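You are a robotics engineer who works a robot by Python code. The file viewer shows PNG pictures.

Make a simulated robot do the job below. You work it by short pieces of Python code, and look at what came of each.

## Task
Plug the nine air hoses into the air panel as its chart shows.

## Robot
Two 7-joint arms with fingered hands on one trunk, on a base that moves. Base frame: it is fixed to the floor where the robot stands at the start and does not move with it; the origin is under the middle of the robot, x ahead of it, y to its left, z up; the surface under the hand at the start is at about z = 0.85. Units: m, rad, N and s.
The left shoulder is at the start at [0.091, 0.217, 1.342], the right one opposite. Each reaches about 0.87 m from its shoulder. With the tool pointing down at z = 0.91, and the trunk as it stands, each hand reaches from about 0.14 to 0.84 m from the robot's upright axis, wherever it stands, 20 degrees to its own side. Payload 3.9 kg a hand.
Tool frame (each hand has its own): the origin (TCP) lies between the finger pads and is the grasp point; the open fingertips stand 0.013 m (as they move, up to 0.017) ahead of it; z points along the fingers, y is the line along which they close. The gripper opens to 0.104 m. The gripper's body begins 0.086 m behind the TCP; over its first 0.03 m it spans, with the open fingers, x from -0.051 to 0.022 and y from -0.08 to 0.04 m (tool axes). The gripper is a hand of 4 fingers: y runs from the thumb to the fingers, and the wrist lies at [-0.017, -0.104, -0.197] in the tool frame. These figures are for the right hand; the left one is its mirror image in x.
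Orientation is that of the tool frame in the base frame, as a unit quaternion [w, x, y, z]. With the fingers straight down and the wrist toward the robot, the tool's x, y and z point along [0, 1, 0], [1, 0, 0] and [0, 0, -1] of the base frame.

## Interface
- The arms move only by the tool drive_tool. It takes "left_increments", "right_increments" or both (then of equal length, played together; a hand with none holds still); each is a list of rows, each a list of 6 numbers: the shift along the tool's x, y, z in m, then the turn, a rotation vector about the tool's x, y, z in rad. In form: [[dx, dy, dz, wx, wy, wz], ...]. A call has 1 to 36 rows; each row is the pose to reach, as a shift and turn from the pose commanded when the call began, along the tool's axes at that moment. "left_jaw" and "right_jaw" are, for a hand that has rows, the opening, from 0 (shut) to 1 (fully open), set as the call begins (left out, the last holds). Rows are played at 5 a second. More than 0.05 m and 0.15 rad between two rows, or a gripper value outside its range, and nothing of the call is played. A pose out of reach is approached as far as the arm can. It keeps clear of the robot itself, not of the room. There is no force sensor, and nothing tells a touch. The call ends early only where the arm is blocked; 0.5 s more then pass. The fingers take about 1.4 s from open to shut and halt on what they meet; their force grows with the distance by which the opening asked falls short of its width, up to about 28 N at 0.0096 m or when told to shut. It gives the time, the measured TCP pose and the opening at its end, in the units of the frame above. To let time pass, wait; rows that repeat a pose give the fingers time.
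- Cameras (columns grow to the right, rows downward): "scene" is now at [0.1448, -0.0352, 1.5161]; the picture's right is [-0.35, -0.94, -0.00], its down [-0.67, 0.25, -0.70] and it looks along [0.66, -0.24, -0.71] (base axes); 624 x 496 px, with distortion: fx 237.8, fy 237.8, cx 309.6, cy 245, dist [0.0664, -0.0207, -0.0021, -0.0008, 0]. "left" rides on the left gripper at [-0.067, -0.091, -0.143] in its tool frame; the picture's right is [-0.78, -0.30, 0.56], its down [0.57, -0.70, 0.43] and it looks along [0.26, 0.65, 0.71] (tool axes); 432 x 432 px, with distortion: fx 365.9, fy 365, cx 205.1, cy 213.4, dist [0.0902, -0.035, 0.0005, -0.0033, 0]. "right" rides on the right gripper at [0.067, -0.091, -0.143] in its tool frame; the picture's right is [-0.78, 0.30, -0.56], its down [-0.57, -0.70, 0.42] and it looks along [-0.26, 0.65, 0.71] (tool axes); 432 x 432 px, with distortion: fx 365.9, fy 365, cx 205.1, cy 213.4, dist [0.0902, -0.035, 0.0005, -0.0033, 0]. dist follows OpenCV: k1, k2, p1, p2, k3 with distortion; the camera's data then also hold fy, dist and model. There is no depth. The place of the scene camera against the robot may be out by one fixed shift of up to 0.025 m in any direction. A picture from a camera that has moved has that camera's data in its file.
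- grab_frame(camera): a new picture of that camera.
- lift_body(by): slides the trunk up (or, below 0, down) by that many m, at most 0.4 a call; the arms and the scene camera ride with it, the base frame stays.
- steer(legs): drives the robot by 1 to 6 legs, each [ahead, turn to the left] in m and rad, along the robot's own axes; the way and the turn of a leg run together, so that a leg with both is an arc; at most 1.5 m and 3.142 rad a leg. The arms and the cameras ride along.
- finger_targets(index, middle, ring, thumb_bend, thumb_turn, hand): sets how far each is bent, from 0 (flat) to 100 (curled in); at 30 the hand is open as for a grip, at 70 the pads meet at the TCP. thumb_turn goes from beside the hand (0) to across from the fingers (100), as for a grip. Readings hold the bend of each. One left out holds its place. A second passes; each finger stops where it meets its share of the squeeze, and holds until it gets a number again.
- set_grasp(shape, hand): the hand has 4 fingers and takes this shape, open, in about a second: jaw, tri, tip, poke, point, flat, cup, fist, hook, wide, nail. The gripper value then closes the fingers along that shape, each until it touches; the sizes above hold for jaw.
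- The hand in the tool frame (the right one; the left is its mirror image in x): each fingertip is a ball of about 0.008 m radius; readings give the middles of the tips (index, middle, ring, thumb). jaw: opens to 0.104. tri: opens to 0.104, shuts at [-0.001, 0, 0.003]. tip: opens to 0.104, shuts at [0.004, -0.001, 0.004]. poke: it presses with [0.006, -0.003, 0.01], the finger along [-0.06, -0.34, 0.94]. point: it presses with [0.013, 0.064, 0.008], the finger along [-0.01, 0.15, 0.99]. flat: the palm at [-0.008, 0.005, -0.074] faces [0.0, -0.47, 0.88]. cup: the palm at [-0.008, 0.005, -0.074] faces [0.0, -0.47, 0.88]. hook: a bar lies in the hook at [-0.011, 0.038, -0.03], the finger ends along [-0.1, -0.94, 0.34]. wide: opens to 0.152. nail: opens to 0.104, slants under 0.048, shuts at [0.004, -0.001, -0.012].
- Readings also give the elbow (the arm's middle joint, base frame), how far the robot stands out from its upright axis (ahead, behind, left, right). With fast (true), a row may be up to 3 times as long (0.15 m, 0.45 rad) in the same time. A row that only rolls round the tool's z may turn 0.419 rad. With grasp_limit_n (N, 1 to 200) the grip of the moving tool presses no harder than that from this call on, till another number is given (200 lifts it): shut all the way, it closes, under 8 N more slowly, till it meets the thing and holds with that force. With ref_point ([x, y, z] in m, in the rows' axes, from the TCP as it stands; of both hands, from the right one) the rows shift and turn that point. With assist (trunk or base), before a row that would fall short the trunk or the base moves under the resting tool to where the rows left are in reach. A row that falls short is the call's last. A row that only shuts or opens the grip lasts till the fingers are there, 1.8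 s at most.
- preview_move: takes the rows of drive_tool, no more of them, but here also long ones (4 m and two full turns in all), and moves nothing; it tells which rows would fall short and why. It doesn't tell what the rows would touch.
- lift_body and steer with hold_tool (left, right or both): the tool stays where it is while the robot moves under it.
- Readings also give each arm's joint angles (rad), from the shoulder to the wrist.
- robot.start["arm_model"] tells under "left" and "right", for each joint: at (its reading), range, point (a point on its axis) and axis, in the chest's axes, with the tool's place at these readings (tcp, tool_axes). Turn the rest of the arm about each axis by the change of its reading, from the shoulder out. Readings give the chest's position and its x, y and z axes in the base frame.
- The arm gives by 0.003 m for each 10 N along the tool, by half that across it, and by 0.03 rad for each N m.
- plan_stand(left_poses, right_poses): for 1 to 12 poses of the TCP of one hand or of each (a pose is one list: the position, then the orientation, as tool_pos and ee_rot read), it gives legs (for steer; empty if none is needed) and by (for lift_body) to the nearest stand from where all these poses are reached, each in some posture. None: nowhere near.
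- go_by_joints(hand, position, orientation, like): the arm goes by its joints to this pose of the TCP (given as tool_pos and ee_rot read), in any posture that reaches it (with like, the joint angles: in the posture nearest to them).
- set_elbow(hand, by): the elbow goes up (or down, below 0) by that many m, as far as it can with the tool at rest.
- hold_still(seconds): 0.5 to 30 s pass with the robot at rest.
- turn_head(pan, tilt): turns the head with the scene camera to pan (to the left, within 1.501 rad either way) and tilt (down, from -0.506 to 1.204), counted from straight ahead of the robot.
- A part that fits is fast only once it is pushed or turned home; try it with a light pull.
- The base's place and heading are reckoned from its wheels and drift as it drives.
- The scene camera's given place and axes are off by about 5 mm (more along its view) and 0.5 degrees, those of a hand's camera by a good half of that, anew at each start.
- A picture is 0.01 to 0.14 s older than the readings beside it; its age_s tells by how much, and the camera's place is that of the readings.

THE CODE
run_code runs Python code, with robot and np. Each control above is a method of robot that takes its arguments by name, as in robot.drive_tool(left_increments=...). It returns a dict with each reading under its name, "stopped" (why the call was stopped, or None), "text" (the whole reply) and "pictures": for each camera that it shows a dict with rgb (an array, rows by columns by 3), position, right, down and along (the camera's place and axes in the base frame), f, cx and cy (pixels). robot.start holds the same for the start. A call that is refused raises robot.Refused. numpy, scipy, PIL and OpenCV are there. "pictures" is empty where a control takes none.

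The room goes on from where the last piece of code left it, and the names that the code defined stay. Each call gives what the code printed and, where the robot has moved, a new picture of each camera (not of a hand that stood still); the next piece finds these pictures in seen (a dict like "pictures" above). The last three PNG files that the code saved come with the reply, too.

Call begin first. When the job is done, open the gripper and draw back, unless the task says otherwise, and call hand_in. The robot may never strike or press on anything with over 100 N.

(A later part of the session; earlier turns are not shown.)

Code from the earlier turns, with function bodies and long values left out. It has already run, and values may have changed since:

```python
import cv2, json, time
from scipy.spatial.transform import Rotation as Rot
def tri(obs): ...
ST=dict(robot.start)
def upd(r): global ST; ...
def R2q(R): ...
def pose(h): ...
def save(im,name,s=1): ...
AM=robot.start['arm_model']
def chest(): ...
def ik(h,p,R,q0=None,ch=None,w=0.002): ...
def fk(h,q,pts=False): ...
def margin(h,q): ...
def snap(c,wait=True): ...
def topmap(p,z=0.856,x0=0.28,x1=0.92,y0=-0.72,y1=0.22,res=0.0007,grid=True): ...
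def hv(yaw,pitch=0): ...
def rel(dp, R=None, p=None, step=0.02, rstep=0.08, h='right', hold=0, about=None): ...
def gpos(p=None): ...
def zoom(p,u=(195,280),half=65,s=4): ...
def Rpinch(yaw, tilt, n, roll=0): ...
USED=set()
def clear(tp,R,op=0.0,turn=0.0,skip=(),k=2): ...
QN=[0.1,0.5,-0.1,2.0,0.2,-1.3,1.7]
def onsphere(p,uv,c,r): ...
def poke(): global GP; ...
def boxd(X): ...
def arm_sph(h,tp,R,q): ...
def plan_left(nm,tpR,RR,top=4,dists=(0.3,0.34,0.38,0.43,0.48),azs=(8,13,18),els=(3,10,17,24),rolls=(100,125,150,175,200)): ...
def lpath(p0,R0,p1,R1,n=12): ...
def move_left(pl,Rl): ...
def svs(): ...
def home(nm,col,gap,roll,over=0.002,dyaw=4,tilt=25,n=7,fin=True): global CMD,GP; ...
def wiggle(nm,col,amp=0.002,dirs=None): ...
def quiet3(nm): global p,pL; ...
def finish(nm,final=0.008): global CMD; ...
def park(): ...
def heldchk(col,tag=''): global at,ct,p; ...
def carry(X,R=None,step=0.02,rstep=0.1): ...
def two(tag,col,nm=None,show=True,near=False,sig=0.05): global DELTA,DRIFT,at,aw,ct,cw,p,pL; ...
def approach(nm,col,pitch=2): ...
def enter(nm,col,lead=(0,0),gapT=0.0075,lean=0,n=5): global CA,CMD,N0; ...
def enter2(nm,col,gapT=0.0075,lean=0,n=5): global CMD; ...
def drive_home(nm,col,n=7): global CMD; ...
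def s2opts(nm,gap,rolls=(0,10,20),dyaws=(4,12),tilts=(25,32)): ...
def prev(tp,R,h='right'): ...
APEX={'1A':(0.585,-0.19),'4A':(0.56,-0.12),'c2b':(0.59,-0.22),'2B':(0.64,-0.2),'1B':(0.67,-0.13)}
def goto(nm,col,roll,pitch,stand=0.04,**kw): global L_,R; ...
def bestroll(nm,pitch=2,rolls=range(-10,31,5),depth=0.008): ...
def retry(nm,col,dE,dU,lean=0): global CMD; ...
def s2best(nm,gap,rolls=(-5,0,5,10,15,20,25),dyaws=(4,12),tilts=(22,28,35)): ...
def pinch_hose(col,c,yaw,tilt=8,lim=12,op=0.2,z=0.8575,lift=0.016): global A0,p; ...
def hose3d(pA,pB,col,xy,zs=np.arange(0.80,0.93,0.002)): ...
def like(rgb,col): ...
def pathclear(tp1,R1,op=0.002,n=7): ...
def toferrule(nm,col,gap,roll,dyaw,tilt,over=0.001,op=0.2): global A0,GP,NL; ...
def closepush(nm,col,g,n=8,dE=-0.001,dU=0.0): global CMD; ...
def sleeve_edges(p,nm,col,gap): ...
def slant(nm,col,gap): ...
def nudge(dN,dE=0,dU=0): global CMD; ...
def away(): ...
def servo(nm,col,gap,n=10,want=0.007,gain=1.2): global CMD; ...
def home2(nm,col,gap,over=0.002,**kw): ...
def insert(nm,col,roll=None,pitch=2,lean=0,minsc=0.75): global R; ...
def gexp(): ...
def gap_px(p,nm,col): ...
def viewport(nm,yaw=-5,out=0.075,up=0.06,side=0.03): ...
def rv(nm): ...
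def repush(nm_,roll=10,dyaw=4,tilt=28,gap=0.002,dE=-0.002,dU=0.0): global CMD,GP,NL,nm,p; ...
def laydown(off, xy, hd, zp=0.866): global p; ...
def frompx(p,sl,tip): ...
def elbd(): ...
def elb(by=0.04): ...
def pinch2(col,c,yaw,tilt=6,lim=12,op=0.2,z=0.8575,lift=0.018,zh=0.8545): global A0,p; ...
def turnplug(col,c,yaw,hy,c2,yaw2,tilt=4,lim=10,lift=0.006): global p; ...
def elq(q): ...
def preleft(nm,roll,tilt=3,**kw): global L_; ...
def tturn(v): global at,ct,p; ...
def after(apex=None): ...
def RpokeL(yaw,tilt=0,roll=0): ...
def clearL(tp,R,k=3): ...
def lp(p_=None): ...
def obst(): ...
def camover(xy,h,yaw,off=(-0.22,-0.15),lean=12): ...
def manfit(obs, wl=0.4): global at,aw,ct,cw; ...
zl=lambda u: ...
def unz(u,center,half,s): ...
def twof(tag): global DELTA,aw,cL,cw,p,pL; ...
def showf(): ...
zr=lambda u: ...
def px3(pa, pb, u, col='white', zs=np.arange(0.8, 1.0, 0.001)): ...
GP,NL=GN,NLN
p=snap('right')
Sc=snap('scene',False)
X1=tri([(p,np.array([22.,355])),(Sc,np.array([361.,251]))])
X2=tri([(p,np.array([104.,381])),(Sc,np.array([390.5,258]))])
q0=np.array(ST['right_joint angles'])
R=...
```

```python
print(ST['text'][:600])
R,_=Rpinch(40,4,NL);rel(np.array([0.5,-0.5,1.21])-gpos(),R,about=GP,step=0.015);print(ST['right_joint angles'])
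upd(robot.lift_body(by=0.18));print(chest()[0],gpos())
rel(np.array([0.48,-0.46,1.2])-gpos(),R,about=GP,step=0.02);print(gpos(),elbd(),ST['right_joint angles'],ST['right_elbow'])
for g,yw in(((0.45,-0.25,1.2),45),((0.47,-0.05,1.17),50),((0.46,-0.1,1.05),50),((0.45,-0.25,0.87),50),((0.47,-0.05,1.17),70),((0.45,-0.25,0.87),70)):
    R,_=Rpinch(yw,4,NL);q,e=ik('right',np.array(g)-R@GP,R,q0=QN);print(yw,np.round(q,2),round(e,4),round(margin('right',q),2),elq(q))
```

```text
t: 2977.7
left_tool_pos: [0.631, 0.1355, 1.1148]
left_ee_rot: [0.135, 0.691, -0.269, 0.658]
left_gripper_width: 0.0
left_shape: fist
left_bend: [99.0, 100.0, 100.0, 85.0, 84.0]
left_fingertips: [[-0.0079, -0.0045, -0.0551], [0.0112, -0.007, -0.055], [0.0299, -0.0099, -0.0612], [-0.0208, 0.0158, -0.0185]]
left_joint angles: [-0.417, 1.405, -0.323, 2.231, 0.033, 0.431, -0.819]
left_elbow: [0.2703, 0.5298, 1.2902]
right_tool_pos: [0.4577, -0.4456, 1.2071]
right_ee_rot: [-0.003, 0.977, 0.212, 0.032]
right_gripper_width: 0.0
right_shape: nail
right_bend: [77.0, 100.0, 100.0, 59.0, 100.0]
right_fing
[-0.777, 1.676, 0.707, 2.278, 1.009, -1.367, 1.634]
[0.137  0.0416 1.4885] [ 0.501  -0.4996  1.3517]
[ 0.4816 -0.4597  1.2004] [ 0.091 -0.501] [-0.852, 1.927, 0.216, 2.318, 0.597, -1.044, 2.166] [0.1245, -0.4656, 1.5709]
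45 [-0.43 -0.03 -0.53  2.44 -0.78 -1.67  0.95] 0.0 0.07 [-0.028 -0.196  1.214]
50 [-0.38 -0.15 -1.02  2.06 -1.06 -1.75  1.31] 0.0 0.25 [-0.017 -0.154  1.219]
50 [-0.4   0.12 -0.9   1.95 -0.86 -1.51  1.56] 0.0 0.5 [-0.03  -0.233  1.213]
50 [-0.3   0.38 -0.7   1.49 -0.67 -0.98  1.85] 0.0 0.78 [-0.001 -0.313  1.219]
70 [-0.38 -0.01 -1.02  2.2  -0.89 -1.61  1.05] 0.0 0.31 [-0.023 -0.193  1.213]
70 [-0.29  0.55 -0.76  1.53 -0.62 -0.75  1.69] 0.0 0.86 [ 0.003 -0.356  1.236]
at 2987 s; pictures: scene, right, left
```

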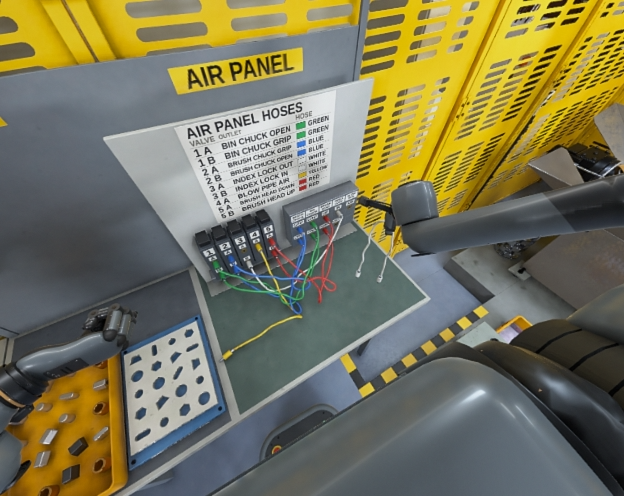

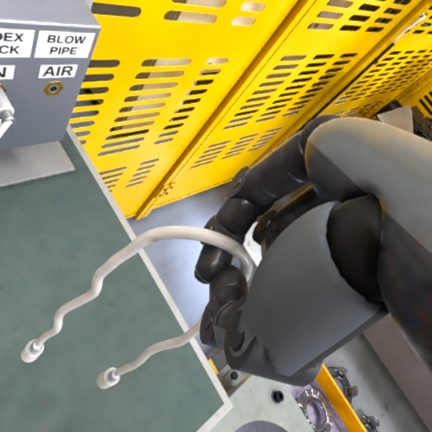

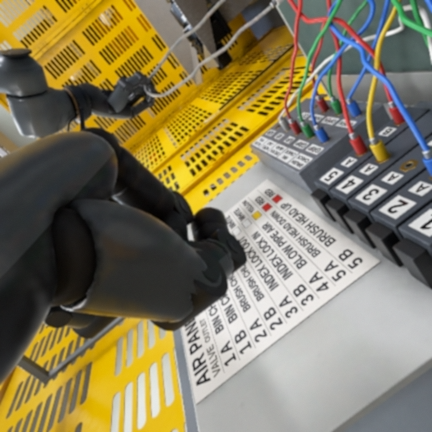

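```python
R,_=Rpinch(38,4,NL);rel(np.array([0.49,-0.535,1.165])-gpos(),R,about=GP,step=0.01)
robot.hold_still(seconds=6);p=snap('right');Sc=snap('scene',False);print(gpos(p),elbd(),ST['right_joint angles'],ST['right_elbow'])
save(np.hstack([cv2.resize(p['rgb'],None,fx=2,fy=2),zoom(Sc,(380,245),108,4)]),'a.png')
```

```text
[ 0.4892 -0.5354  1.165 ] [ 0.136 -0.484] [-0.942, 2.155, 0.112, 2.058, 0.572, -0.733, 2.358] [0.172, -0.4576, 1.6006]
at 3000 s; pictures: scene, right, a.png
```

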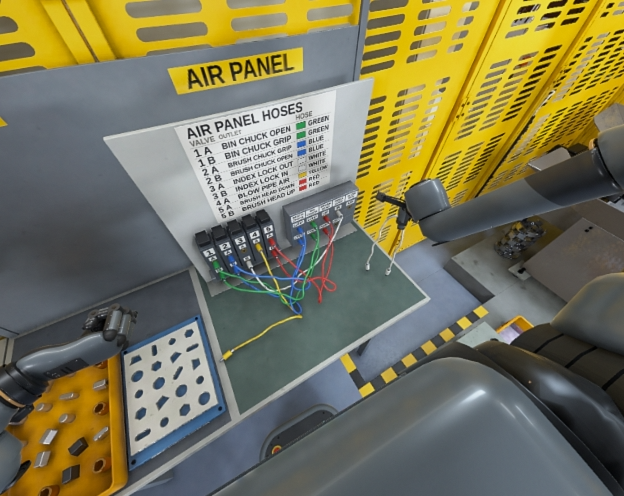

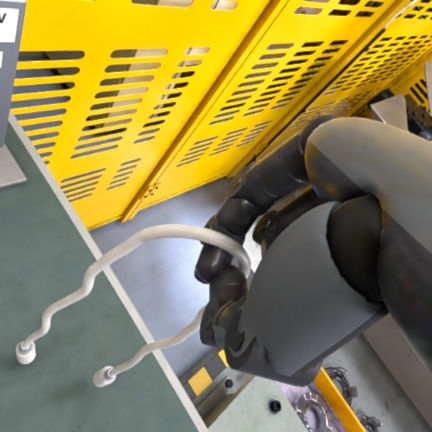

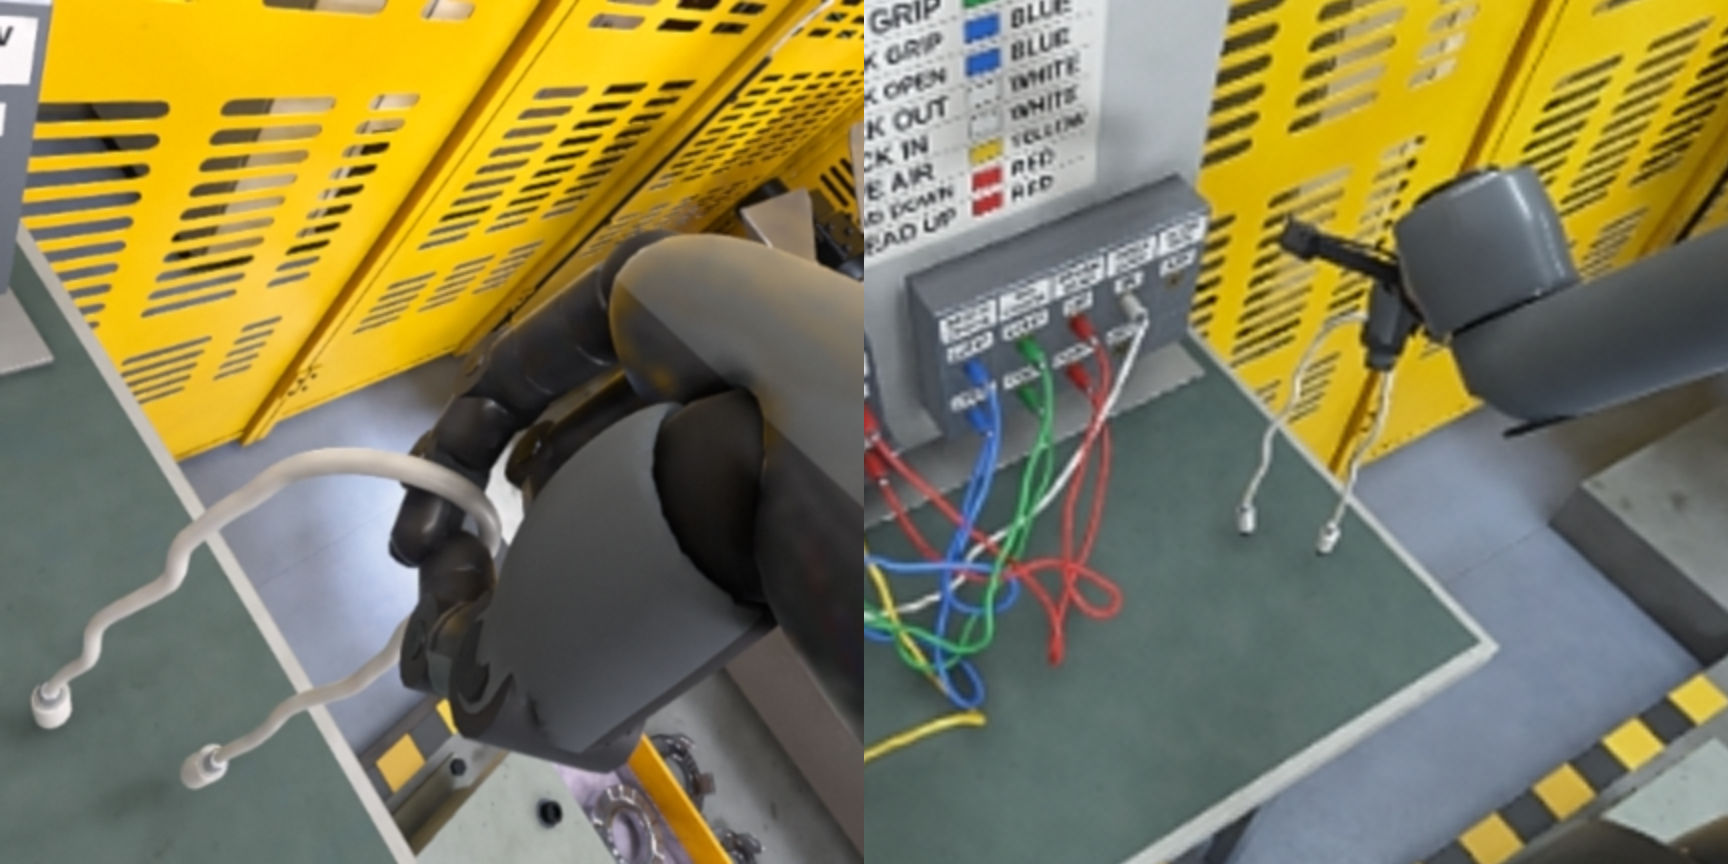

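```python
rel([0,0,0.025],step=0.01);rel(np.array([0.505,-0.545,1.19])-gpos(),step=0.006);robot.hold_still(seconds=5)
o=[]
for g in((0.505,-0.545,1.172),(0.485,-0.531,1.152),(0.462,-0.515,1.128),(0.448,-0.500,1.105)):
    rel(np.array(g)-gpos(),step=0.006);Sc=snap('scene');o.append(zoom(Sc,(370,265),54,4))
p=snap('right');save(np.hstack(o),'a.png');print(ST['right_joint angles'])
```

```text
[-1.173, 2.318, 0.094, 2.068, 0.257, -0.721, 2.81]
at 3022 s; pictures: scene, right, a.png
```

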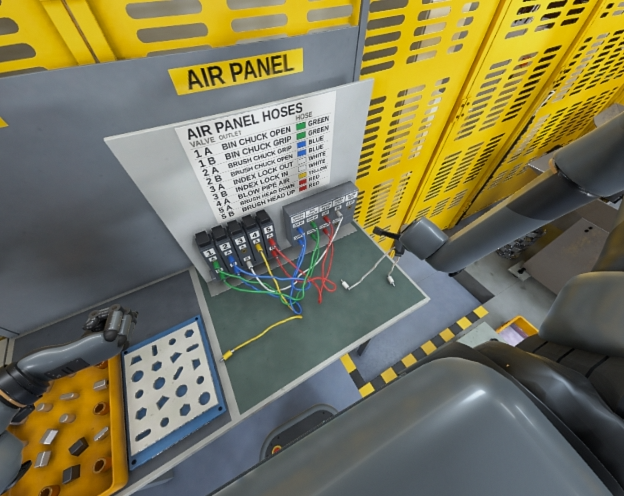

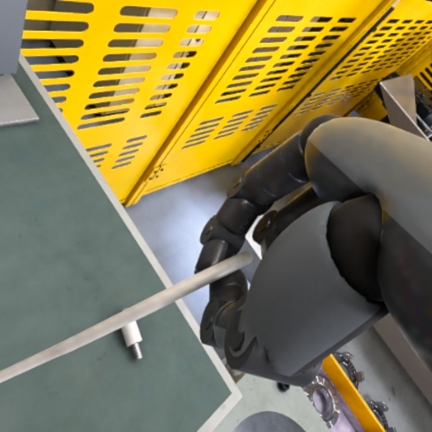

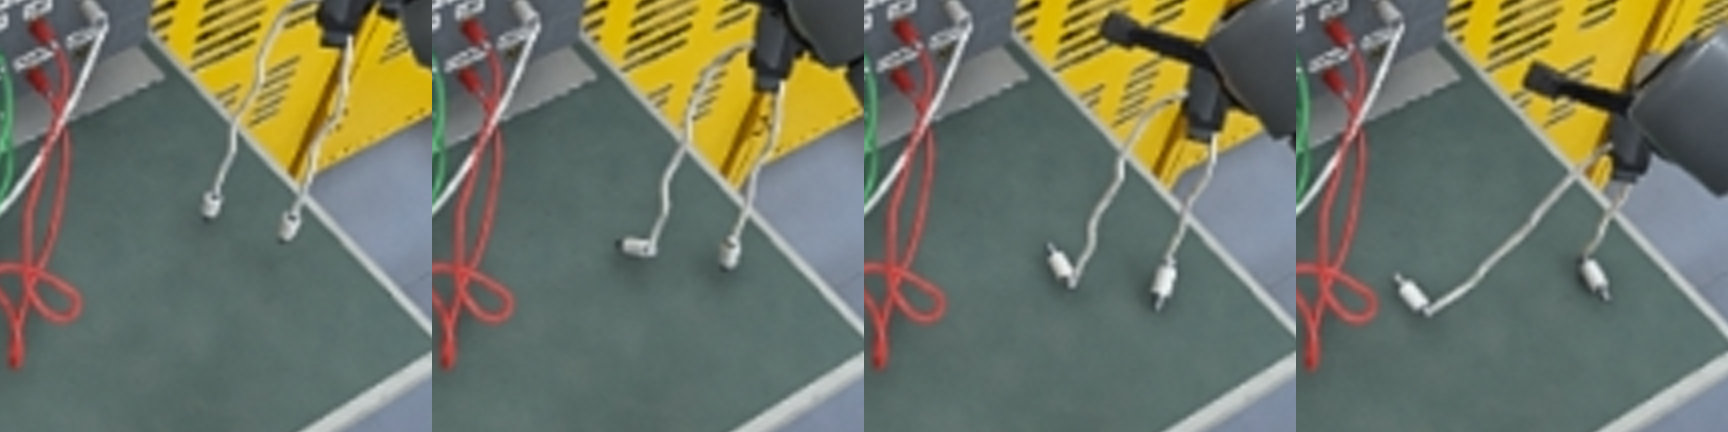

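```python
upd(robot.set_elbow(hand='right',by=-0.25));print(elbd(),ST['right_joint angles'],ST['right_elbow'])
o=[]
for g,yw in(((0.45,-0.43,1.10),36),((0.45,-0.36,1.06),32),((0.445,-0.31,1.0),26)):
    R,_=Rpinch(yw,4,NL);rel(np.array(g)-gpos(),R,about=GP,step=0.01);Sc=snap('scene');o.append(zoom(Sc,(350,285),72,3));print(elbd(),ST['right_joint angles'])
p=snap('right');save(np.hstack(o),'a.png')
```

```text
[ 0.179 -0.462] [-1.173, 2.318, 0.094, 2.068, 0.257, -0.721, 2.81] [0.2189, -0.4455, 1.5977]
[ 0.229 -0.424] [-1.169, 2.534, 0.12, 2.21, 0.365, -0.845, 2.998]
[ 0.23  -0.427] [-1.169, 2.534, 0.12, 2.21, 0.365, -0.845, 2.998]
[ 0.23  -0.425] [-1.171, 2.536, 0.122, 2.211, 0.365, -0.848, 3.0]
at 3032 s; pictures: scene, right, a.png
```

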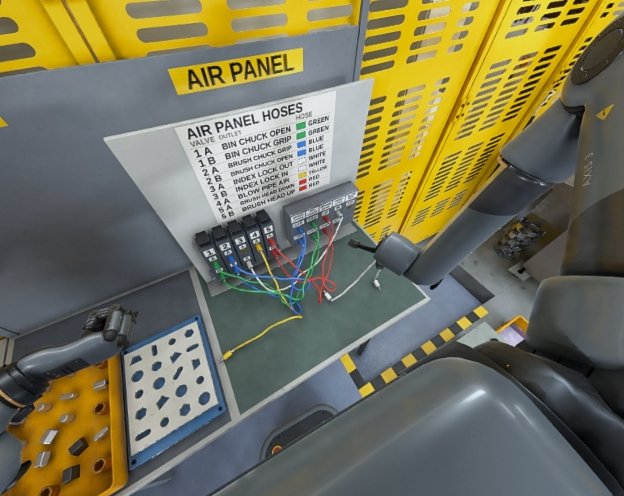

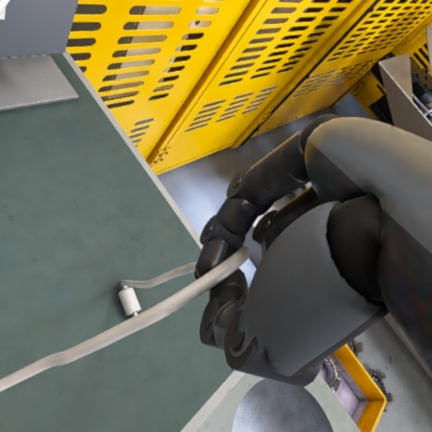

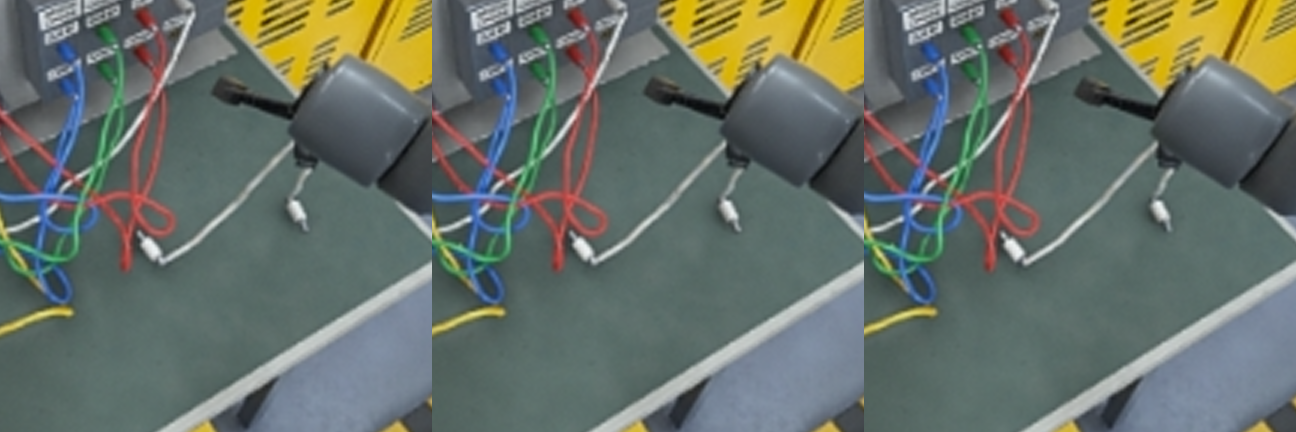

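```python
print(gpos(),ST['stopped'])
c_,C=chest();rg=np.array(AM['right']['range'])
def jac(q):
    a,B=fk('right',q);J=np.zeros((6,7))
    for i in range(7):
        d=np.zeros(7);d[i]=1e-5;a2,B2=fk('right',q+d);J[:,i]=np.r_[a2-a,0.3*Rot.from_matrix(B2@B.T).as_rotvec()]/1e-5
    return J
def proj_q(q,tp,R):
    pl=C.T@(tp-c_);Rl=C.T@R
    for k in range(8):
        a,B=fk('right',q);e=np.r_[pl-a,0.3*Rot.from_matrix(Rl@B.T).as_rotvec()]
        if np.linalg.norm(e)<1e-5:break
        q=q+np.linalg.pinv(jac(q),1e-4)@e
    return q
def selfm(q,tp,R,sg,n=80):
    o=[q];v0=None
    for k in range(n):
        v=np.linalg.svd(jac(q))[2][-1]
        if v0 is None: v=v*sg*np.sign(v[0])
        elif v@v0<0:v=-v
        v0=v;q=proj_q(q+0.08*v,tp,R);o.append(q)
        if np.any(q<rg[:,0]-0.03) or np.any(q>rg[:,1]+0.03):break
    return np.array(o)
qs=np.array([-0.942,2.155,0.112,2.058,0.572,-0.733,2.358])
for g,yw in(((0.49,-0.535,1.165),38),((0.47,-0.52,1.13),38),((0.52,-0.52,1.13),38),((0.5,-0.52,1.13),20),((0.5,-0.52,1.13),60)):
    R,_=Rpinch(yw,4,NL);tp=np.array(g)-R@GP;q=proj_q(qs,tp,R);print(g,yw,q.round(2))
    for sg in(1,-1):
        o=selfm(q,tp,R,sg);z=[elq(x)[2] for x in o];print('  ',sg,len(o),o[np.argmin(z)].round(2),min(z))
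```

```text
[ 0.4504 -0.4294  1.1011] None
(0.49, -0.535, 1.165) 38 [-0.97  2.19  0.13  2.04  0.59 -0.72  2.37]
   1 12 [-0.97  2.19  0.13  2.04  0.59 -0.72  2.37] 1.606
   -1 6 [-1.19  2.08  0.4   2.03  0.6  -0.79  2.26] 1.585
(0.47, -0.52, 1.13) 38 [-1.14  2.23  0.17  2.03  0.42 -0.71  2.57]
   1 10 [-1.14  2.23  0.17  2.03  0.42 -0.71  2.57] 1.597
   -1 3 [-1.22  2.18  0.28  2.03  0.43 -0.74  2.51] 1.588
(0.52, -0.52, 1.13) 38 [-1.2   2.44  0.23  1.91  0.56 -0.63  2.63]
   1 6 [-1.2   2.44  0.23  1.91  0.56 -0.63  2.63] 1.603
   -1 2 [-1.22  2.41  0.28  1.91  0.57 -0.65  2.59] 1.599
(0.5, -0.52, 1.13) 20 [-1.19  2.48  0.28  1.97  0.84 -0.81  2.72]
   1 4 [-1.19  2.48  0.28  1.97  0.84 -0.81  2.72] 1.606
   -1 2 [-1.22  2.45  0.33  1.97  0.83 -0.83  2.69] 1.6
(0.5, -0.52, 1.13) 60 [-1.24  2.2   0.26  1.87  0.12 -0.42  2.47]
   1 2 [-1.24  2.2   0.26  1.87  0.12 -0.42  2.47] 1.588
   -1 2 [-1.27  2.18  0.31  1.87  0.14 -0.43  2.42] 1.584
at 3032 s; pictures: none, as the robot has not moved
```

```python
for g,yw in(((0.49,-0.535,1.2),38),((0.49,-0.535,1.24),38),((0.52,-0.55,1.24),38),((0.46,-0.55,1.22),38),((0.48,-0.46,1.2),38),((0.48,-0.46,1.25),38)):
    R,_=Rpinch(yw,4,NL);tp=np.array(g)-R@GP;q=proj_q(qs,tp,R);print(g,yw,q.round(2))
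    for sg in(1,-1):
        o=selfm(q,tp,R,sg);z=[elq(x)[2] for x in o];print('  ',sg,len(o),o[np.argmin(z)].round(2),min(z),o[:,0].min().round(2))
```

```text
(0.49, -0.535, 1.2) 38 [-0.66  1.97 -0.    2.13  0.69 -0.88  2.09]
   1 17 [-0.66  1.97 -0.    2.13  0.69 -0.88  2.09] 1.582 -0.69
   -1 11 [-1.16  1.95  0.51  2.09  0.68 -0.89  2.06] 1.576 -1.22
(0.49, -0.535, 1.24) 38 [-1.44  1.86  0.91  2.13  0.77 -0.98  1.92]
   1 2 [-1.38  1.85  0.86  2.13  0.77 -0.98  1.92] 1.575 -1.44
   -1 2 [-1.44  1.86  0.91  2.13  0.77 -0.98  1.92] 1.576 -1.5
(0.52, -0.55, 1.24) 38 [-0.57  2.07  0.01  2.07  0.89 -0.85  1.99]
   1 13 [-0.57  2.07  0.01  2.07  0.89 -0.85  1.99] 1.607 -0.6
   -1 13 [-1.21  1.97  0.69  2.02  0.85 -0.93  1.91] 1.581 -1.21
(0.46, -0.55, 1.22) 38 [-1.24  1.76  0.65  2.15  0.68 -0.94  1.9 ]
   1 2 [-1.19  1.75  0.6   2.15  0.68 -0.95  1.89] 1.558 -1.24
   -1 2 [-1.24  1.76  0.65  2.15  0.68 -0.94  1.9 ] 1.562 -1.3
(0.48, -0.46, 1.2) 38 [-0.67  2.01  0.02  2.33  0.63 -1.02  2.26]
   1 14 [-0.67  2.01  0.02  2.33  0.63 -1.02  2.26] 1.591 -0.67
   -1 11 [-1.23  1.96  0.58  2.29  0.61 -1.06  2.22] 1.577 -1.23
(0.48, -0.46, 1.25) 38 [-1.03  1.8   0.57  2.36  0.73 -1.19  2.02]
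   1 54 [ 0.04  0.09  0.24  2.26 -0.31 -1.77  0.63] 1.203 -1.03
   -1 4 [-1.03  1.8   0.57  2.36  0.73 -1.19  2.02] 1.562 -1.21
at 3032 s; pictures: none, as the robot has not moved
```

```python
R,_=Rpinch(38,4,NL)
for g in((0.448,-0.50,1.11),(0.47,-0.53,1.16),(0.475,-0.49,1.2),(0.47,-0.46,1.26)):
    rel(np.array(g)-gpos(),R,about=GP,step=0.012);print(gpos(),ST['right_joint angles'])
if ST['right_joint angles'][1]<1.88:
    upd(robot.set_elbow(hand='right',by=-0.25));print(elbd(),ST['right_joint angles'],ST['right_elbow'])
```

```text
[ 0.4462 -0.4996  1.1107] [-1.133, 2.32, 0.066, 2.087, 0.29, -0.721, 2.791]
[ 0.4704 -0.5284  1.1591] [-0.827, 2.222, -0.08, 2.1, 0.483, -0.686, 2.499]
[ 0.4756 -0.491   1.2013] [-0.48, 2.299, -0.298, 2.29, 0.616, -0.75, 2.459]
[ 0.4693 -0.4593  1.2596] [-0.045, 2.377, -0.545, 2.482, 0.808, -0.806, 2.328]
at 3041 s; pictures: scene, right
```

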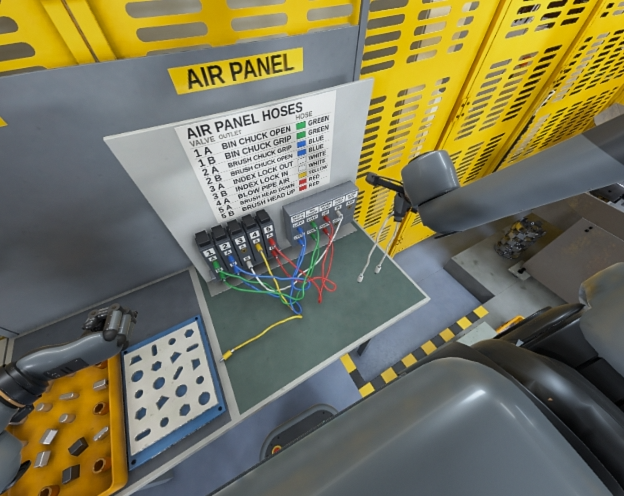

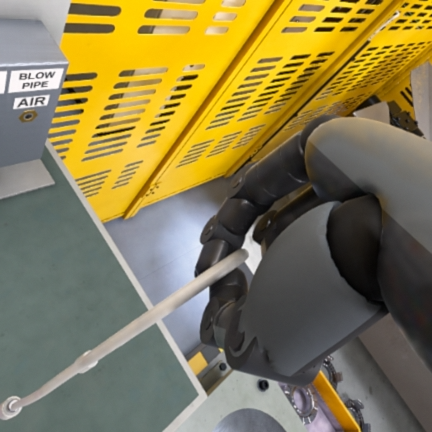

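```python
q0=np.array(ST['right_joint angles']);c_,C=chest()
def gq(q):
    a,B=fk('right',q);return c_+C@(a+B@GP)
R,_=Rpinch(38,4,NL);best=[]
for g in((0.47,-0.46,1.26),(0.47,-0.5,1.26),(0.49,-0.5,1.24)):
    tp=np.array(g)-R@GP;q=proj_q(np.array([-1.03,1.8,0.57,2.36,0.73,-1.19,2.02]),tp,R)
    o=selfm(q,tp,R,1)
    for x in o[::5]:
        P_=np.array([gq(q0+(x-q0)*t) for t in np.linspace(0,1,11)]);L=P_[0]+(P_[-1]-P_[0])*np.linspace(0,1,11)[:,None]
        print(g,x.round(2),np.abs(P_-L).max(0).round(3))
```

```text
(0.47, -0.46, 1.26) [-1.03  1.72  0.6   2.41  0.73 -1.24  1.95] [0.027 0.066 0.033]
(0.47, -0.46, 1.26) [-0.75  1.62  0.37  2.42  0.7  -1.32  1.88] [0.029 0.057 0.026]
(0.47, -0.46, 1.26) [-0.53  1.42  0.2   2.42  0.62 -1.45  1.74] [0.034 0.054 0.02 ]
(0.47, -0.46, 1.26) [-0.38  1.17  0.13  2.42  0.5  -1.6   1.56] [0.046 0.057 0.016]
(0.47, -0.46, 1.26) [-0.27  0.92  0.11  2.4   0.34 -1.72  1.36] [0.061 0.06  0.013]
(0.47, -0.46, 1.26) [-0.18  0.66  0.12  2.37  0.16 -1.8   1.14] [0.079 0.066 0.032]
(0.47, -0.46, 1.26) [-0.09  0.42  0.16  2.34 -0.04 -1.84  0.92] [0.099 0.072 0.059]
(0.47, -0.46, 1.26) [ 0.    0.18  0.23  2.31 -0.23 -1.83  0.69] [0.121 0.079 0.095]
(0.47, -0.46, 1.26) [ 0.12 -0.04  0.33  2.28 -0.42 -1.77  0.47] [0.14  0.088 0.147]
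(0.47, -0.46, 1.26) [ 0.26 -0.25  0.47  2.26 -0.58 -1.69  0.27] [0.155 0.101 0.214]
(0.47, -0.46, 1.26) [ 0.44 -0.42  0.66  2.25 -0.72 -1.58  0.1 ] [0.166 0.115 0.294]
(0.47, -0.5, 1.26) [-1.03  1.68  0.61  2.31  0.75 -1.17  1.84] [0.036 0.071 0.032]
(0.47, -0.5, 1.26) [-0.75  1.56  0.39  2.33  0.71 -1.27  1.75] [0.039 0.063 0.024]
(0.47, -0.5, 1.26) [-0.53  1.35  0.25  2.33  0.63 -1.41  1.61] [0.047 0.061 0.016]
(0.47, -0.5, 1.26) [-0.37  1.11  0.2   2.32  0.5  -1.56  1.43] [0.06  0.063 0.01 ]
(0.47, -0.5, 1.26) [-0.25  0.85  0.2   2.3   0.34 -1.68  1.22] [0.077 0.066 0.028]
(0.47, -0.5, 1.26) [-0.14  0.61  0.22  2.28  0.16 -1.76  1.01] [0.096 0.071 0.054]
(0.47, -0.5, 1.26) [-0.03  0.37  0.28  2.25 -0.03 -1.79  0.78] [0.117 0.077 0.089]
(0.47, -0.5, 1.26) [ 0.09  0.15  0.37  2.22 -0.22 -1.78  0.56] [0.137 0.082 0.138]
(0.47, -0.5, 1.26) [ 0.23 -0.05  0.5   2.19 -0.4  -1.73  0.34] [0.152 0.093 0.202]
(0.47, -0.5, 1.26) [ 0.41 -0.23  0.66  2.17 -0.56 -1.64  0.15] [0.166 0.106 0.279]
(0.47, -0.5, 1.26) [ 0.61 -0.36  0.87  2.16 -0.69 -1.54 -0.02] [0.169 0.12  0.364]
(0.49, -0.5, 1.24) [-1.03  1.82  0.55  2.24  0.74 -1.09  1.96] [0.027 0.054 0.025]
(0.49, -0.5, 1.24) [-0.75  1.75  0.29  2.26  0.73 -1.14  1.91] [0.026 0.044 0.017]
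(0.49, -0.5, 1.24) [-0.51  1.57  0.12  2.27  0.68 -1.27  1.79] [0.031 0.041 0.011]
(0.49, -0.5, 1.24) [-0.37  1.31  0.08  2.26  0.57 -1.42  1.61] [0.042 0.045 0.007]
(0.49, -0.5, 1.24) [-0.27  1.05  0.09  2.25  0.43 -1.56  1.41] [0.058 0.05  0.016]
(0.49, -0.5, 1.24) [-0.18  0.79  0.12  2.22  0.26 -1.66  1.2 ] [0.076 0.056 0.036]
(0.49, -0.5, 1.24) [-0.09  0.54  0.18  2.2   0.08 -1.72  0.98] [0.097 0.063 0.064]
(0.49, -0.5, 1.24) [ 0.01  0.3   0.26  2.17 -0.11 -1.73  0.75] [0.119 0.07  0.103]
(0.49, -0.5, 1.24) [ 0.13  0.08  0.37  2.14 -0.3  -1.7   0.53] [0.138 0.079 0.156]
(0.49, -0.5, 1.24) [ 0.27 -0.12  0.52  2.12 -0.47 -1.63  0.33] [0.154 0.091 0.224]
(0.49, -0.5, 1.24) [ 0.45 -0.29  0.71  2.1  -0.61 -1.54  0.15] [0.165 0.104 0.306]
(0.49, -0.5, 1.24) [ 0.66 -0.42  0.94  2.09 -0.73 -1.44 -0.01] [0.169 0.118 0.393]
at 3041 s; pictures: none, as the robot has not moved
```

```python
R,_=Rpinch(38,4,NL);tp=np.array([0.49,-0.5,1.25])-R@GP
upd(robot.go_by_joints(hand='right',position=[float(v) for v in tp],orientation=R2q(R),like=[-0.37,1.31,0.08,2.26,0.57,-1.42,1.61]));print(gpos(),ST['right_joint angles'],elbd())
upd(robot.set_elbow(hand='right',by=-0.08));print(ST['right_joint angles'],elbd())
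for g,yw in(((0.475,-0.42,1.215),45),((0.465,-0.32,1.205),55)):
    R,_=Rpinch(yw,4,NL,15);rel(np.array(g)-gpos(),R,about=GP,step=0.012);print(gpos(),ST['right_joint angles'],elbd())
robot.hold_still(seconds=2);p=snap('right');Sc=snap('scene',False)
save(np.hstack([cv2.resize(p['rgb'],None,fx=2,fy=2),zoom(Sc,(350,265),108,4)]),'a.png')
```

```text
[ 0.4898 -0.4991  1.25  ] [-0.356, 1.3, 0.099, 2.272, 0.576, -1.454, 1.585] [ 0.037 -0.504]
[-0.243, 1.014, 0.106, 2.257, 0.419, -1.6, 1.372] [ 0.037 -0.473]
[ 0.4762 -0.4183  1.2155] [-0.182, 0.974, 0.005, 2.325, 0.606, -1.756, 1.342] [ 0.057 -0.465]
[ 0.4651 -0.3214  1.2042] [-0.159, 0.956, -0.23, 2.508, 0.487, -1.791, 1.408] [ 0.058 -0.457]
at 3055 s; pictures: scene, right, a.png
```

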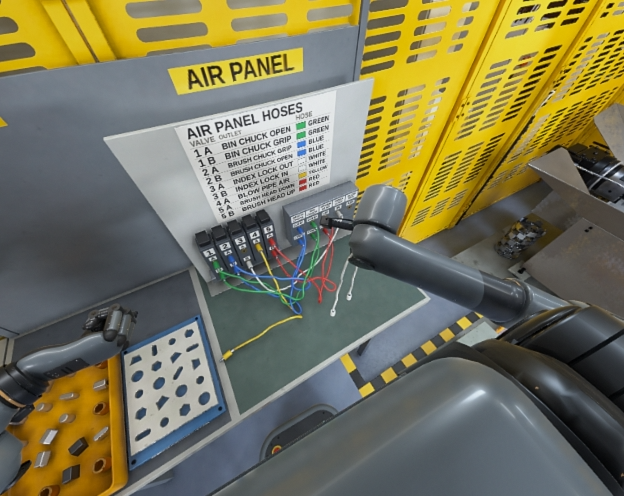

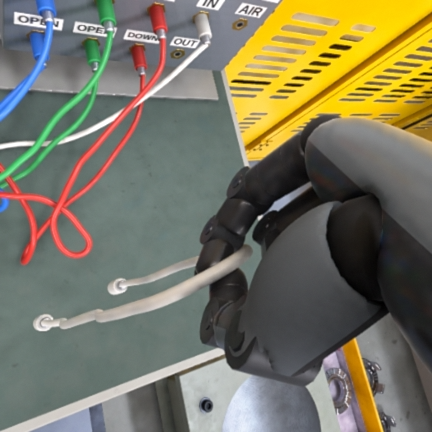

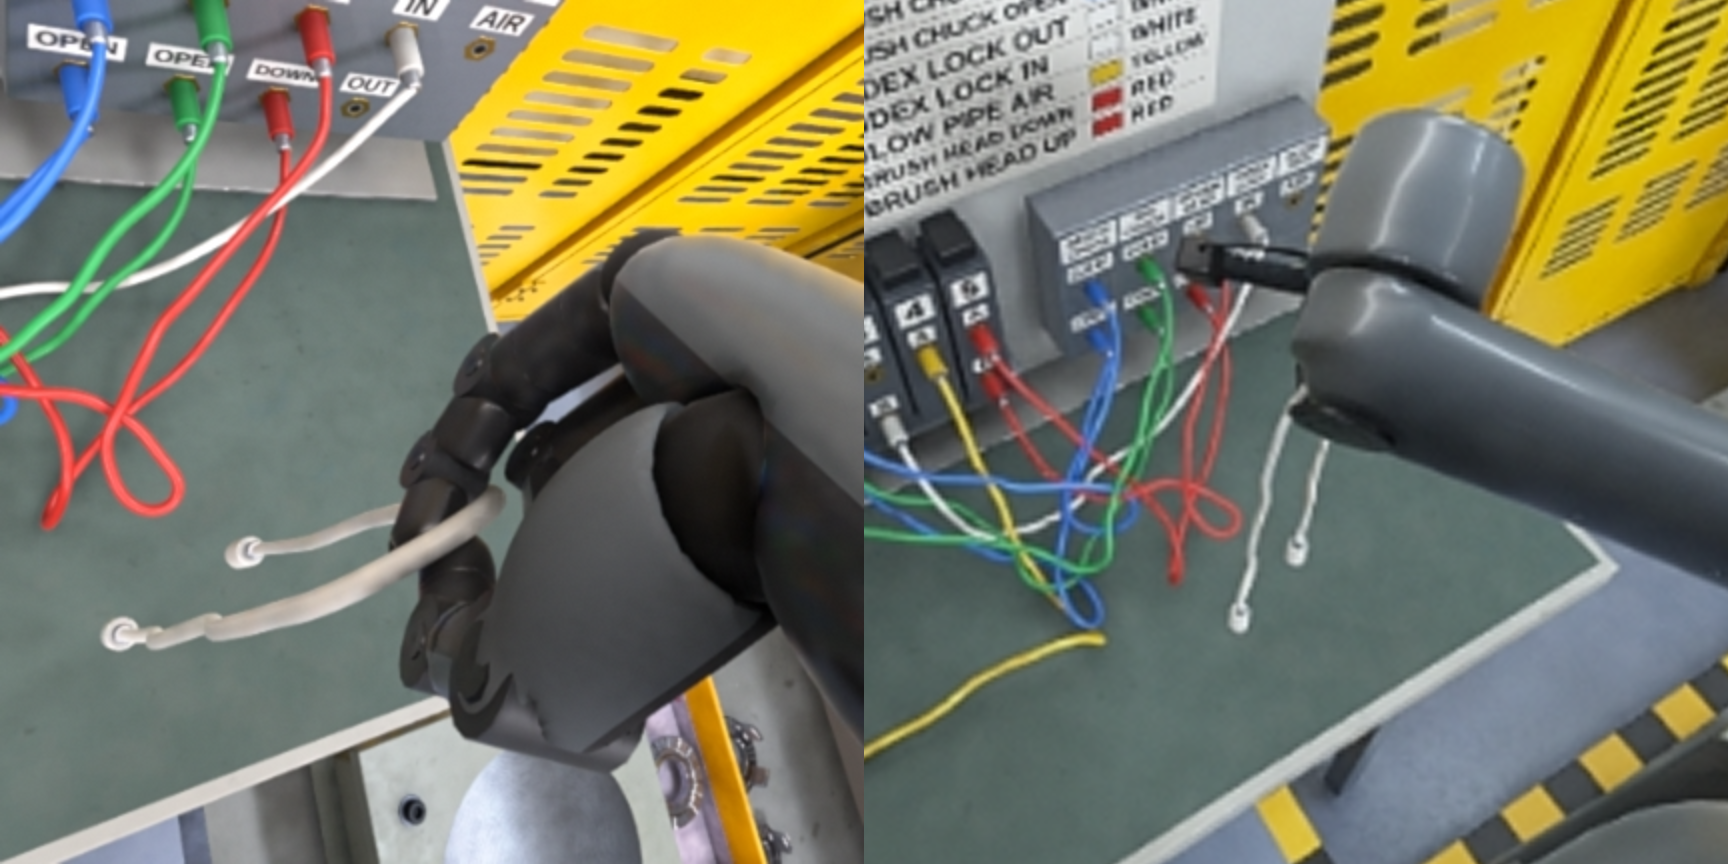

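```python
print(tri([(p,np.array([59.,317])),(Sc,np.array([335.5,311.5]))]),tri([(p,np.array([121.,276])),(Sc,np.array([350,294.5]))]),gpos(p))
for g,yw in(((0.48,-0.45,1.205),70),((0.53,-0.53,1.2),90)):
    R,_=Rpinch(yw,4,NL,10);rel(np.array(g)-gpos(),R,about=GP,step=0.012);print(gpos(),ST['right_joint angles'],elbd())
robot.hold_still(seconds=4);p=snap('right');Sc=snap('scene',False)
save(np.hstack([cv2.resize(p['rgb'],None,fx=2,fy=2),zoom(Sc,(370,245),108,4)]),'a.png')
```

```text
(array([ 0.4598, -0.29  ,  0.9113]), [array([-2. , -0.4]), array([ 0.6, -0. ])]) (array([ 0.4762, -0.3672,  0.9141]), [array([0.9, 0.1]), array([-0.3,  0.1])]) [ 0.4648 -0.3221  1.2054]
[ 0.4796 -0.4512  1.2068] [-0.337, 1.007, 0.141, 2.276, 0.684, -1.396, 0.852] [ 0.018 -0.471]
[ 0.5304 -0.5289  1.1981] [-0.094, 1.122, 0.08, 1.881, 1.018, -1.222, 0.311] [ 0.075 -0.487]
at 3069 s; pictures: scene, right, a.png
```

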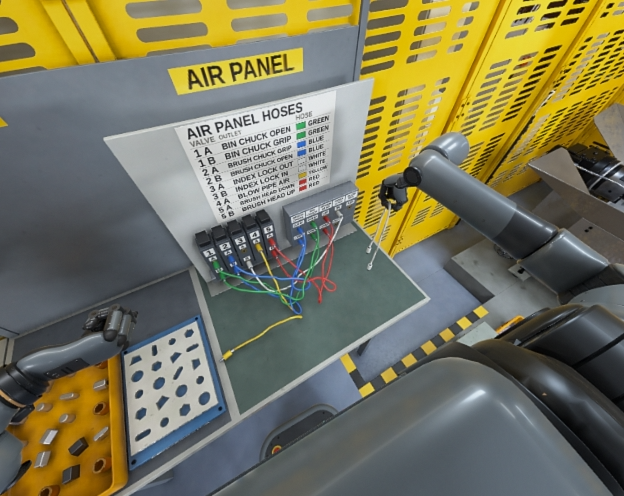

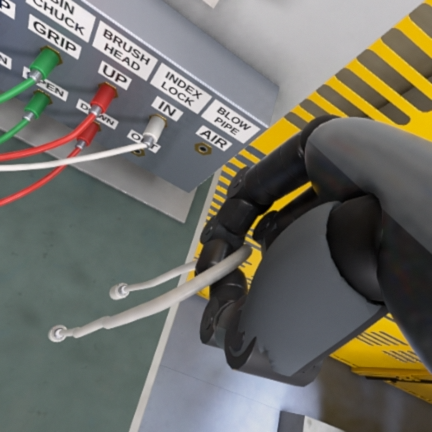

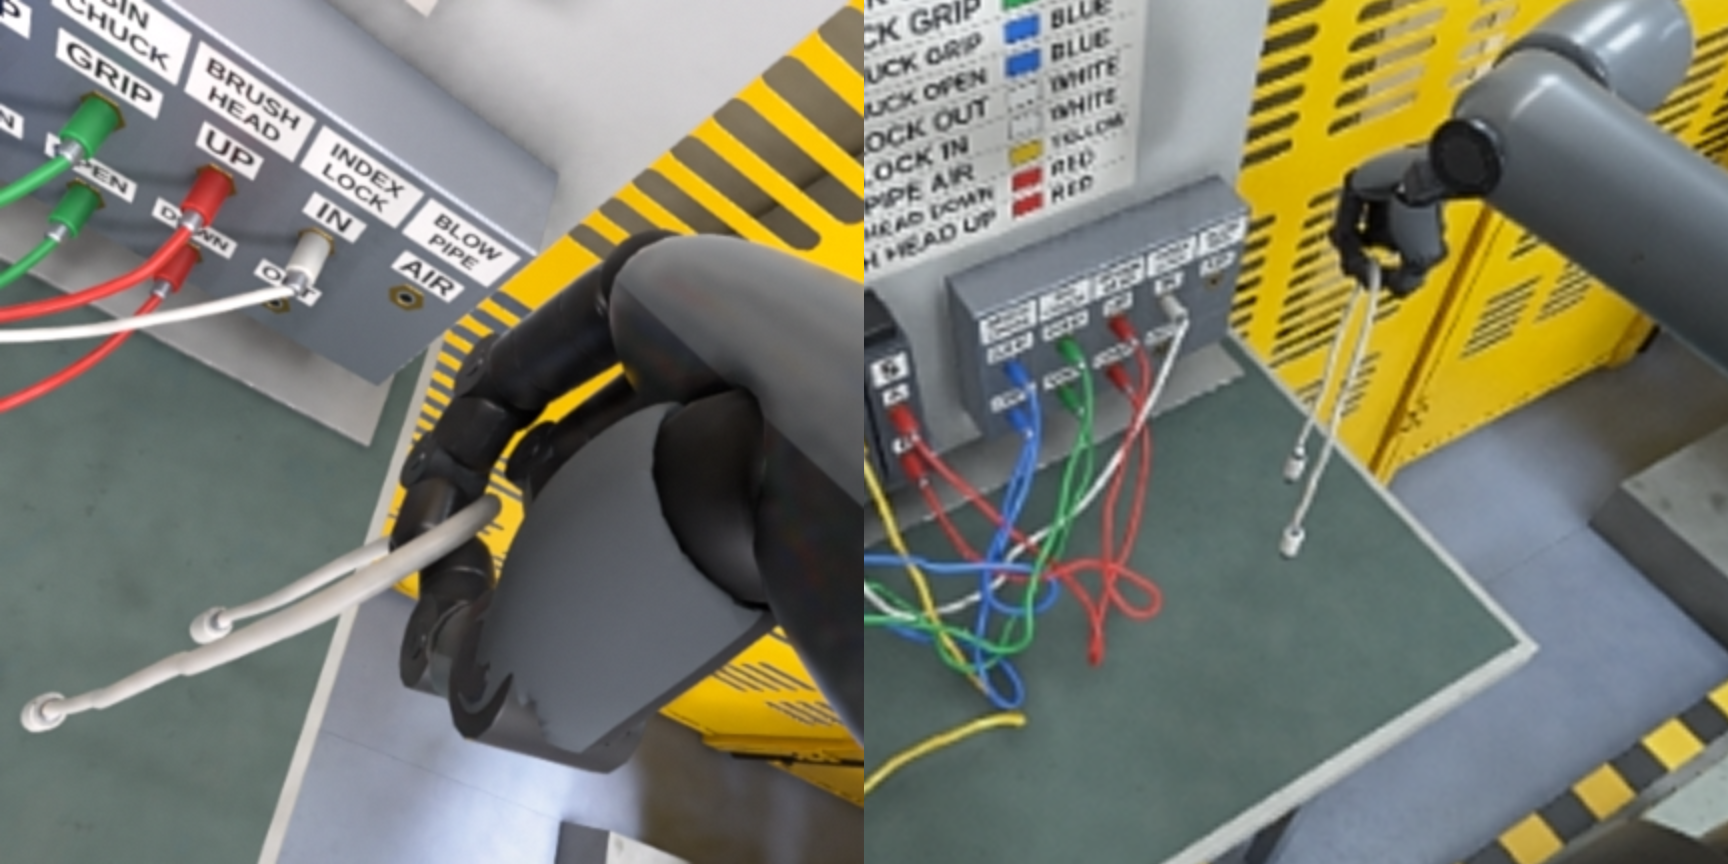

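```python
S0=np.array([0.53,-0.53,0]);o=[]
for s,z,yw in((0.025,1.178,90),(0.10,1.16,95),(0.17,1.13,105),(0.235,1.08,120),(0.29,1.0,138),(0.32,0.93,152),(0.335,0.868,160)):
    R,_=Rpinch(yw,4,NL,5);g=S0+s*hv(108)+[0,0,z];rel(g-gpos(),R,about=GP,step=0.01,rstep=0.08);print((gpos()-g).round(3),ST['right_joint angles'],elbd())
    if np.linalg.norm(gpos()-g)>0.01:break
    if z in(1.13,1.0,0.868): Sc=snap('scene');o.append(zoom(Sc,(350,285),72,3))
p=snap('right');save(np.hstack(o),'a.png')
```

```text
[ 0.     0.002 -0.   ] [-0.222, 1.044, 0.115, 1.979, 0.927, -1.105, 0.333] [ 0.049 -0.477]
[-0.    -0.002  0.001] [-0.351, 0.988, 0.073, 2.175, 0.801, -1.084, 0.389] [ 0.011 -0.469]
[-0.001  0.     0.   ] [-0.424, 0.963, -0.045, 2.283, 0.723, -1.023, 0.318] [-0.005 -0.46 ]
[-0.     0.    -0.001] [-0.424, 0.955, -0.243, 2.274, 0.679, -0.901, 0.133] [-0.009 -0.455]
[ 0.002  0.    -0.   ] [-0.309, 0.935, -0.508, 2.119, 0.728, -0.763, -0.162] [ 0.014 -0.449]
[0.001 0.002 0.002] [-0.159, 0.89, -0.717, 1.913, 0.86, -0.668, -0.466] [ 0.05  -0.437]
[-0.002 -0.001 -0.002] [-0.037, 0.805, -0.857, 1.681, 0.997, -0.595, -0.717] [ 0.08  -0.419]
at 3089 s; pictures: scene, right, a.png
```

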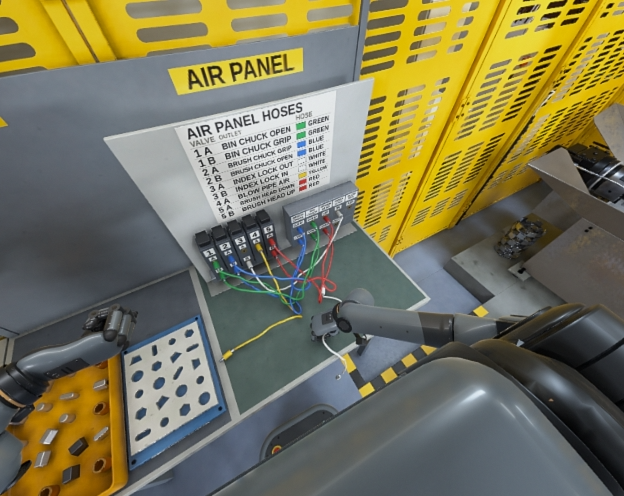

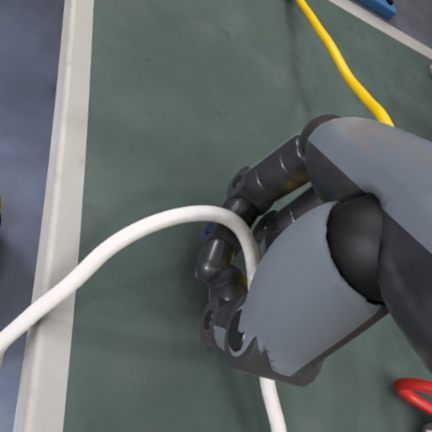

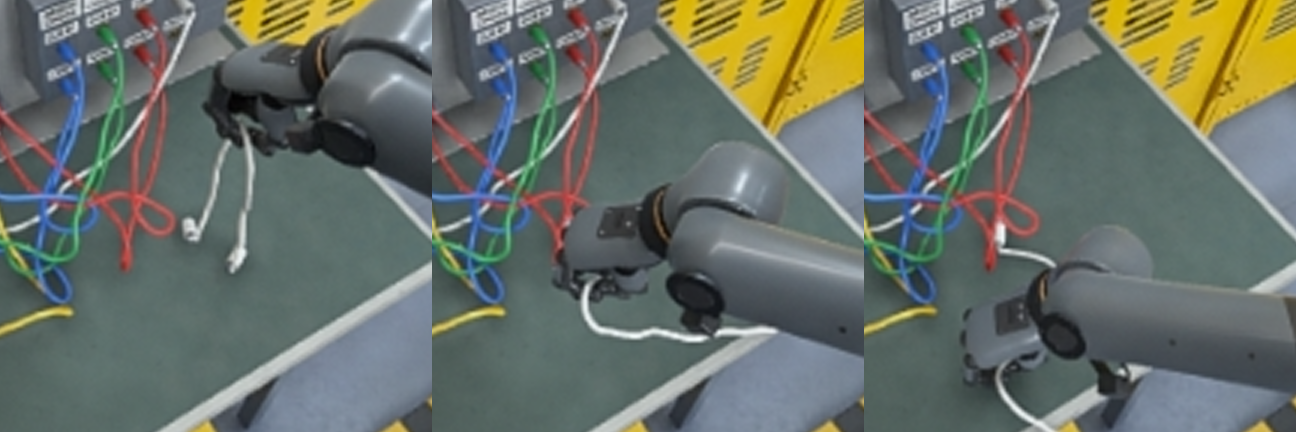

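```python
q0=np.array(ST['right_joint angles']);W=(((0.47,-0.14,0.90),160),((0.54,-0.06,0.915),150),((0.61,-0.01,0.915),140),((0.68,0.02,0.91),130))
for g,yw in W:
    R,_=Rpinch(yw,4,NL,5);q,e=ik('right',np.array(g)-R@GP,R,q0=q0);print(q.round(2),round(e,4),clear(np.array(g)-R@GP,R))
o=[]
for g,yw in W[:3]:
    R,_=Rpinch(yw,4,NL,5);rel(np.array(g)-gpos(),R,about=GP,step=0.01,rstep=0.08);print((gpos()-g).round(3),ST['right_joint angles'],elbd())
    p=snap('right');o.append(p['rgb']);print(p['tips'][[0,3]].ravel())
    if np.linalg.norm(gpos()-g)>0.006:break
Sc=snap('scene');save(np.hstack(o),'a.png');save(topmap(Sc,res=0.0008),'b.png')
```

```text
[ 0.12  0.75 -1.02  1.74  0.77 -0.63 -0.36] 0.0 [(213.8, 'rMCP', '3B'), (216.7, 'rMCP', '4A')]
[ 0.26  0.51 -1.09  1.58  0.5  -0.69  0.05] 0.0 [(155.0, 'rMCP', '2B'), (155.5, 'rMCP', '2A')]
[ 0.48  0.33 -1.22  1.31  0.4  -0.64  0.43] 0.0 [(95.0, 'rMCP', '1B'), (95.8, 'rMCP', '1A')]
[ 0.71  0.12 -1.38  0.91  0.45 -0.54  0.73] 0.0 [(40.4, 'rMCP', '1B'), (47.2, 'rMCP', '1A')]
[-0.001 -0.001 -0.001] [0.021, 0.66, -0.873, 1.728, 0.768, -0.73, -0.494] [ 0.092 -0.387]
[ 0.0067  0.0011 -0.0123 -0.0023 -0.0033 -0.0134]
[0.002 0.002 0.   ] [0.113, 0.36, -0.871, 1.564, 0.471, -0.813, -0.194] [ 0.125 -0.306]
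[ 0.0067  0.0011 -0.0123 -0.0023 -0.0033 -0.0134]
[-0.001 -0.001  0.001] [0.295, 0.176, -0.923, 1.285, 0.337, -0.763, 0.108] [ 0.175 -0.245]
[ 0.0067  0.0011 -0.0123 -0.0023 -0.0033 -0.0134]
at 3104 s; pictures: scene, right, a.png, b.png
```

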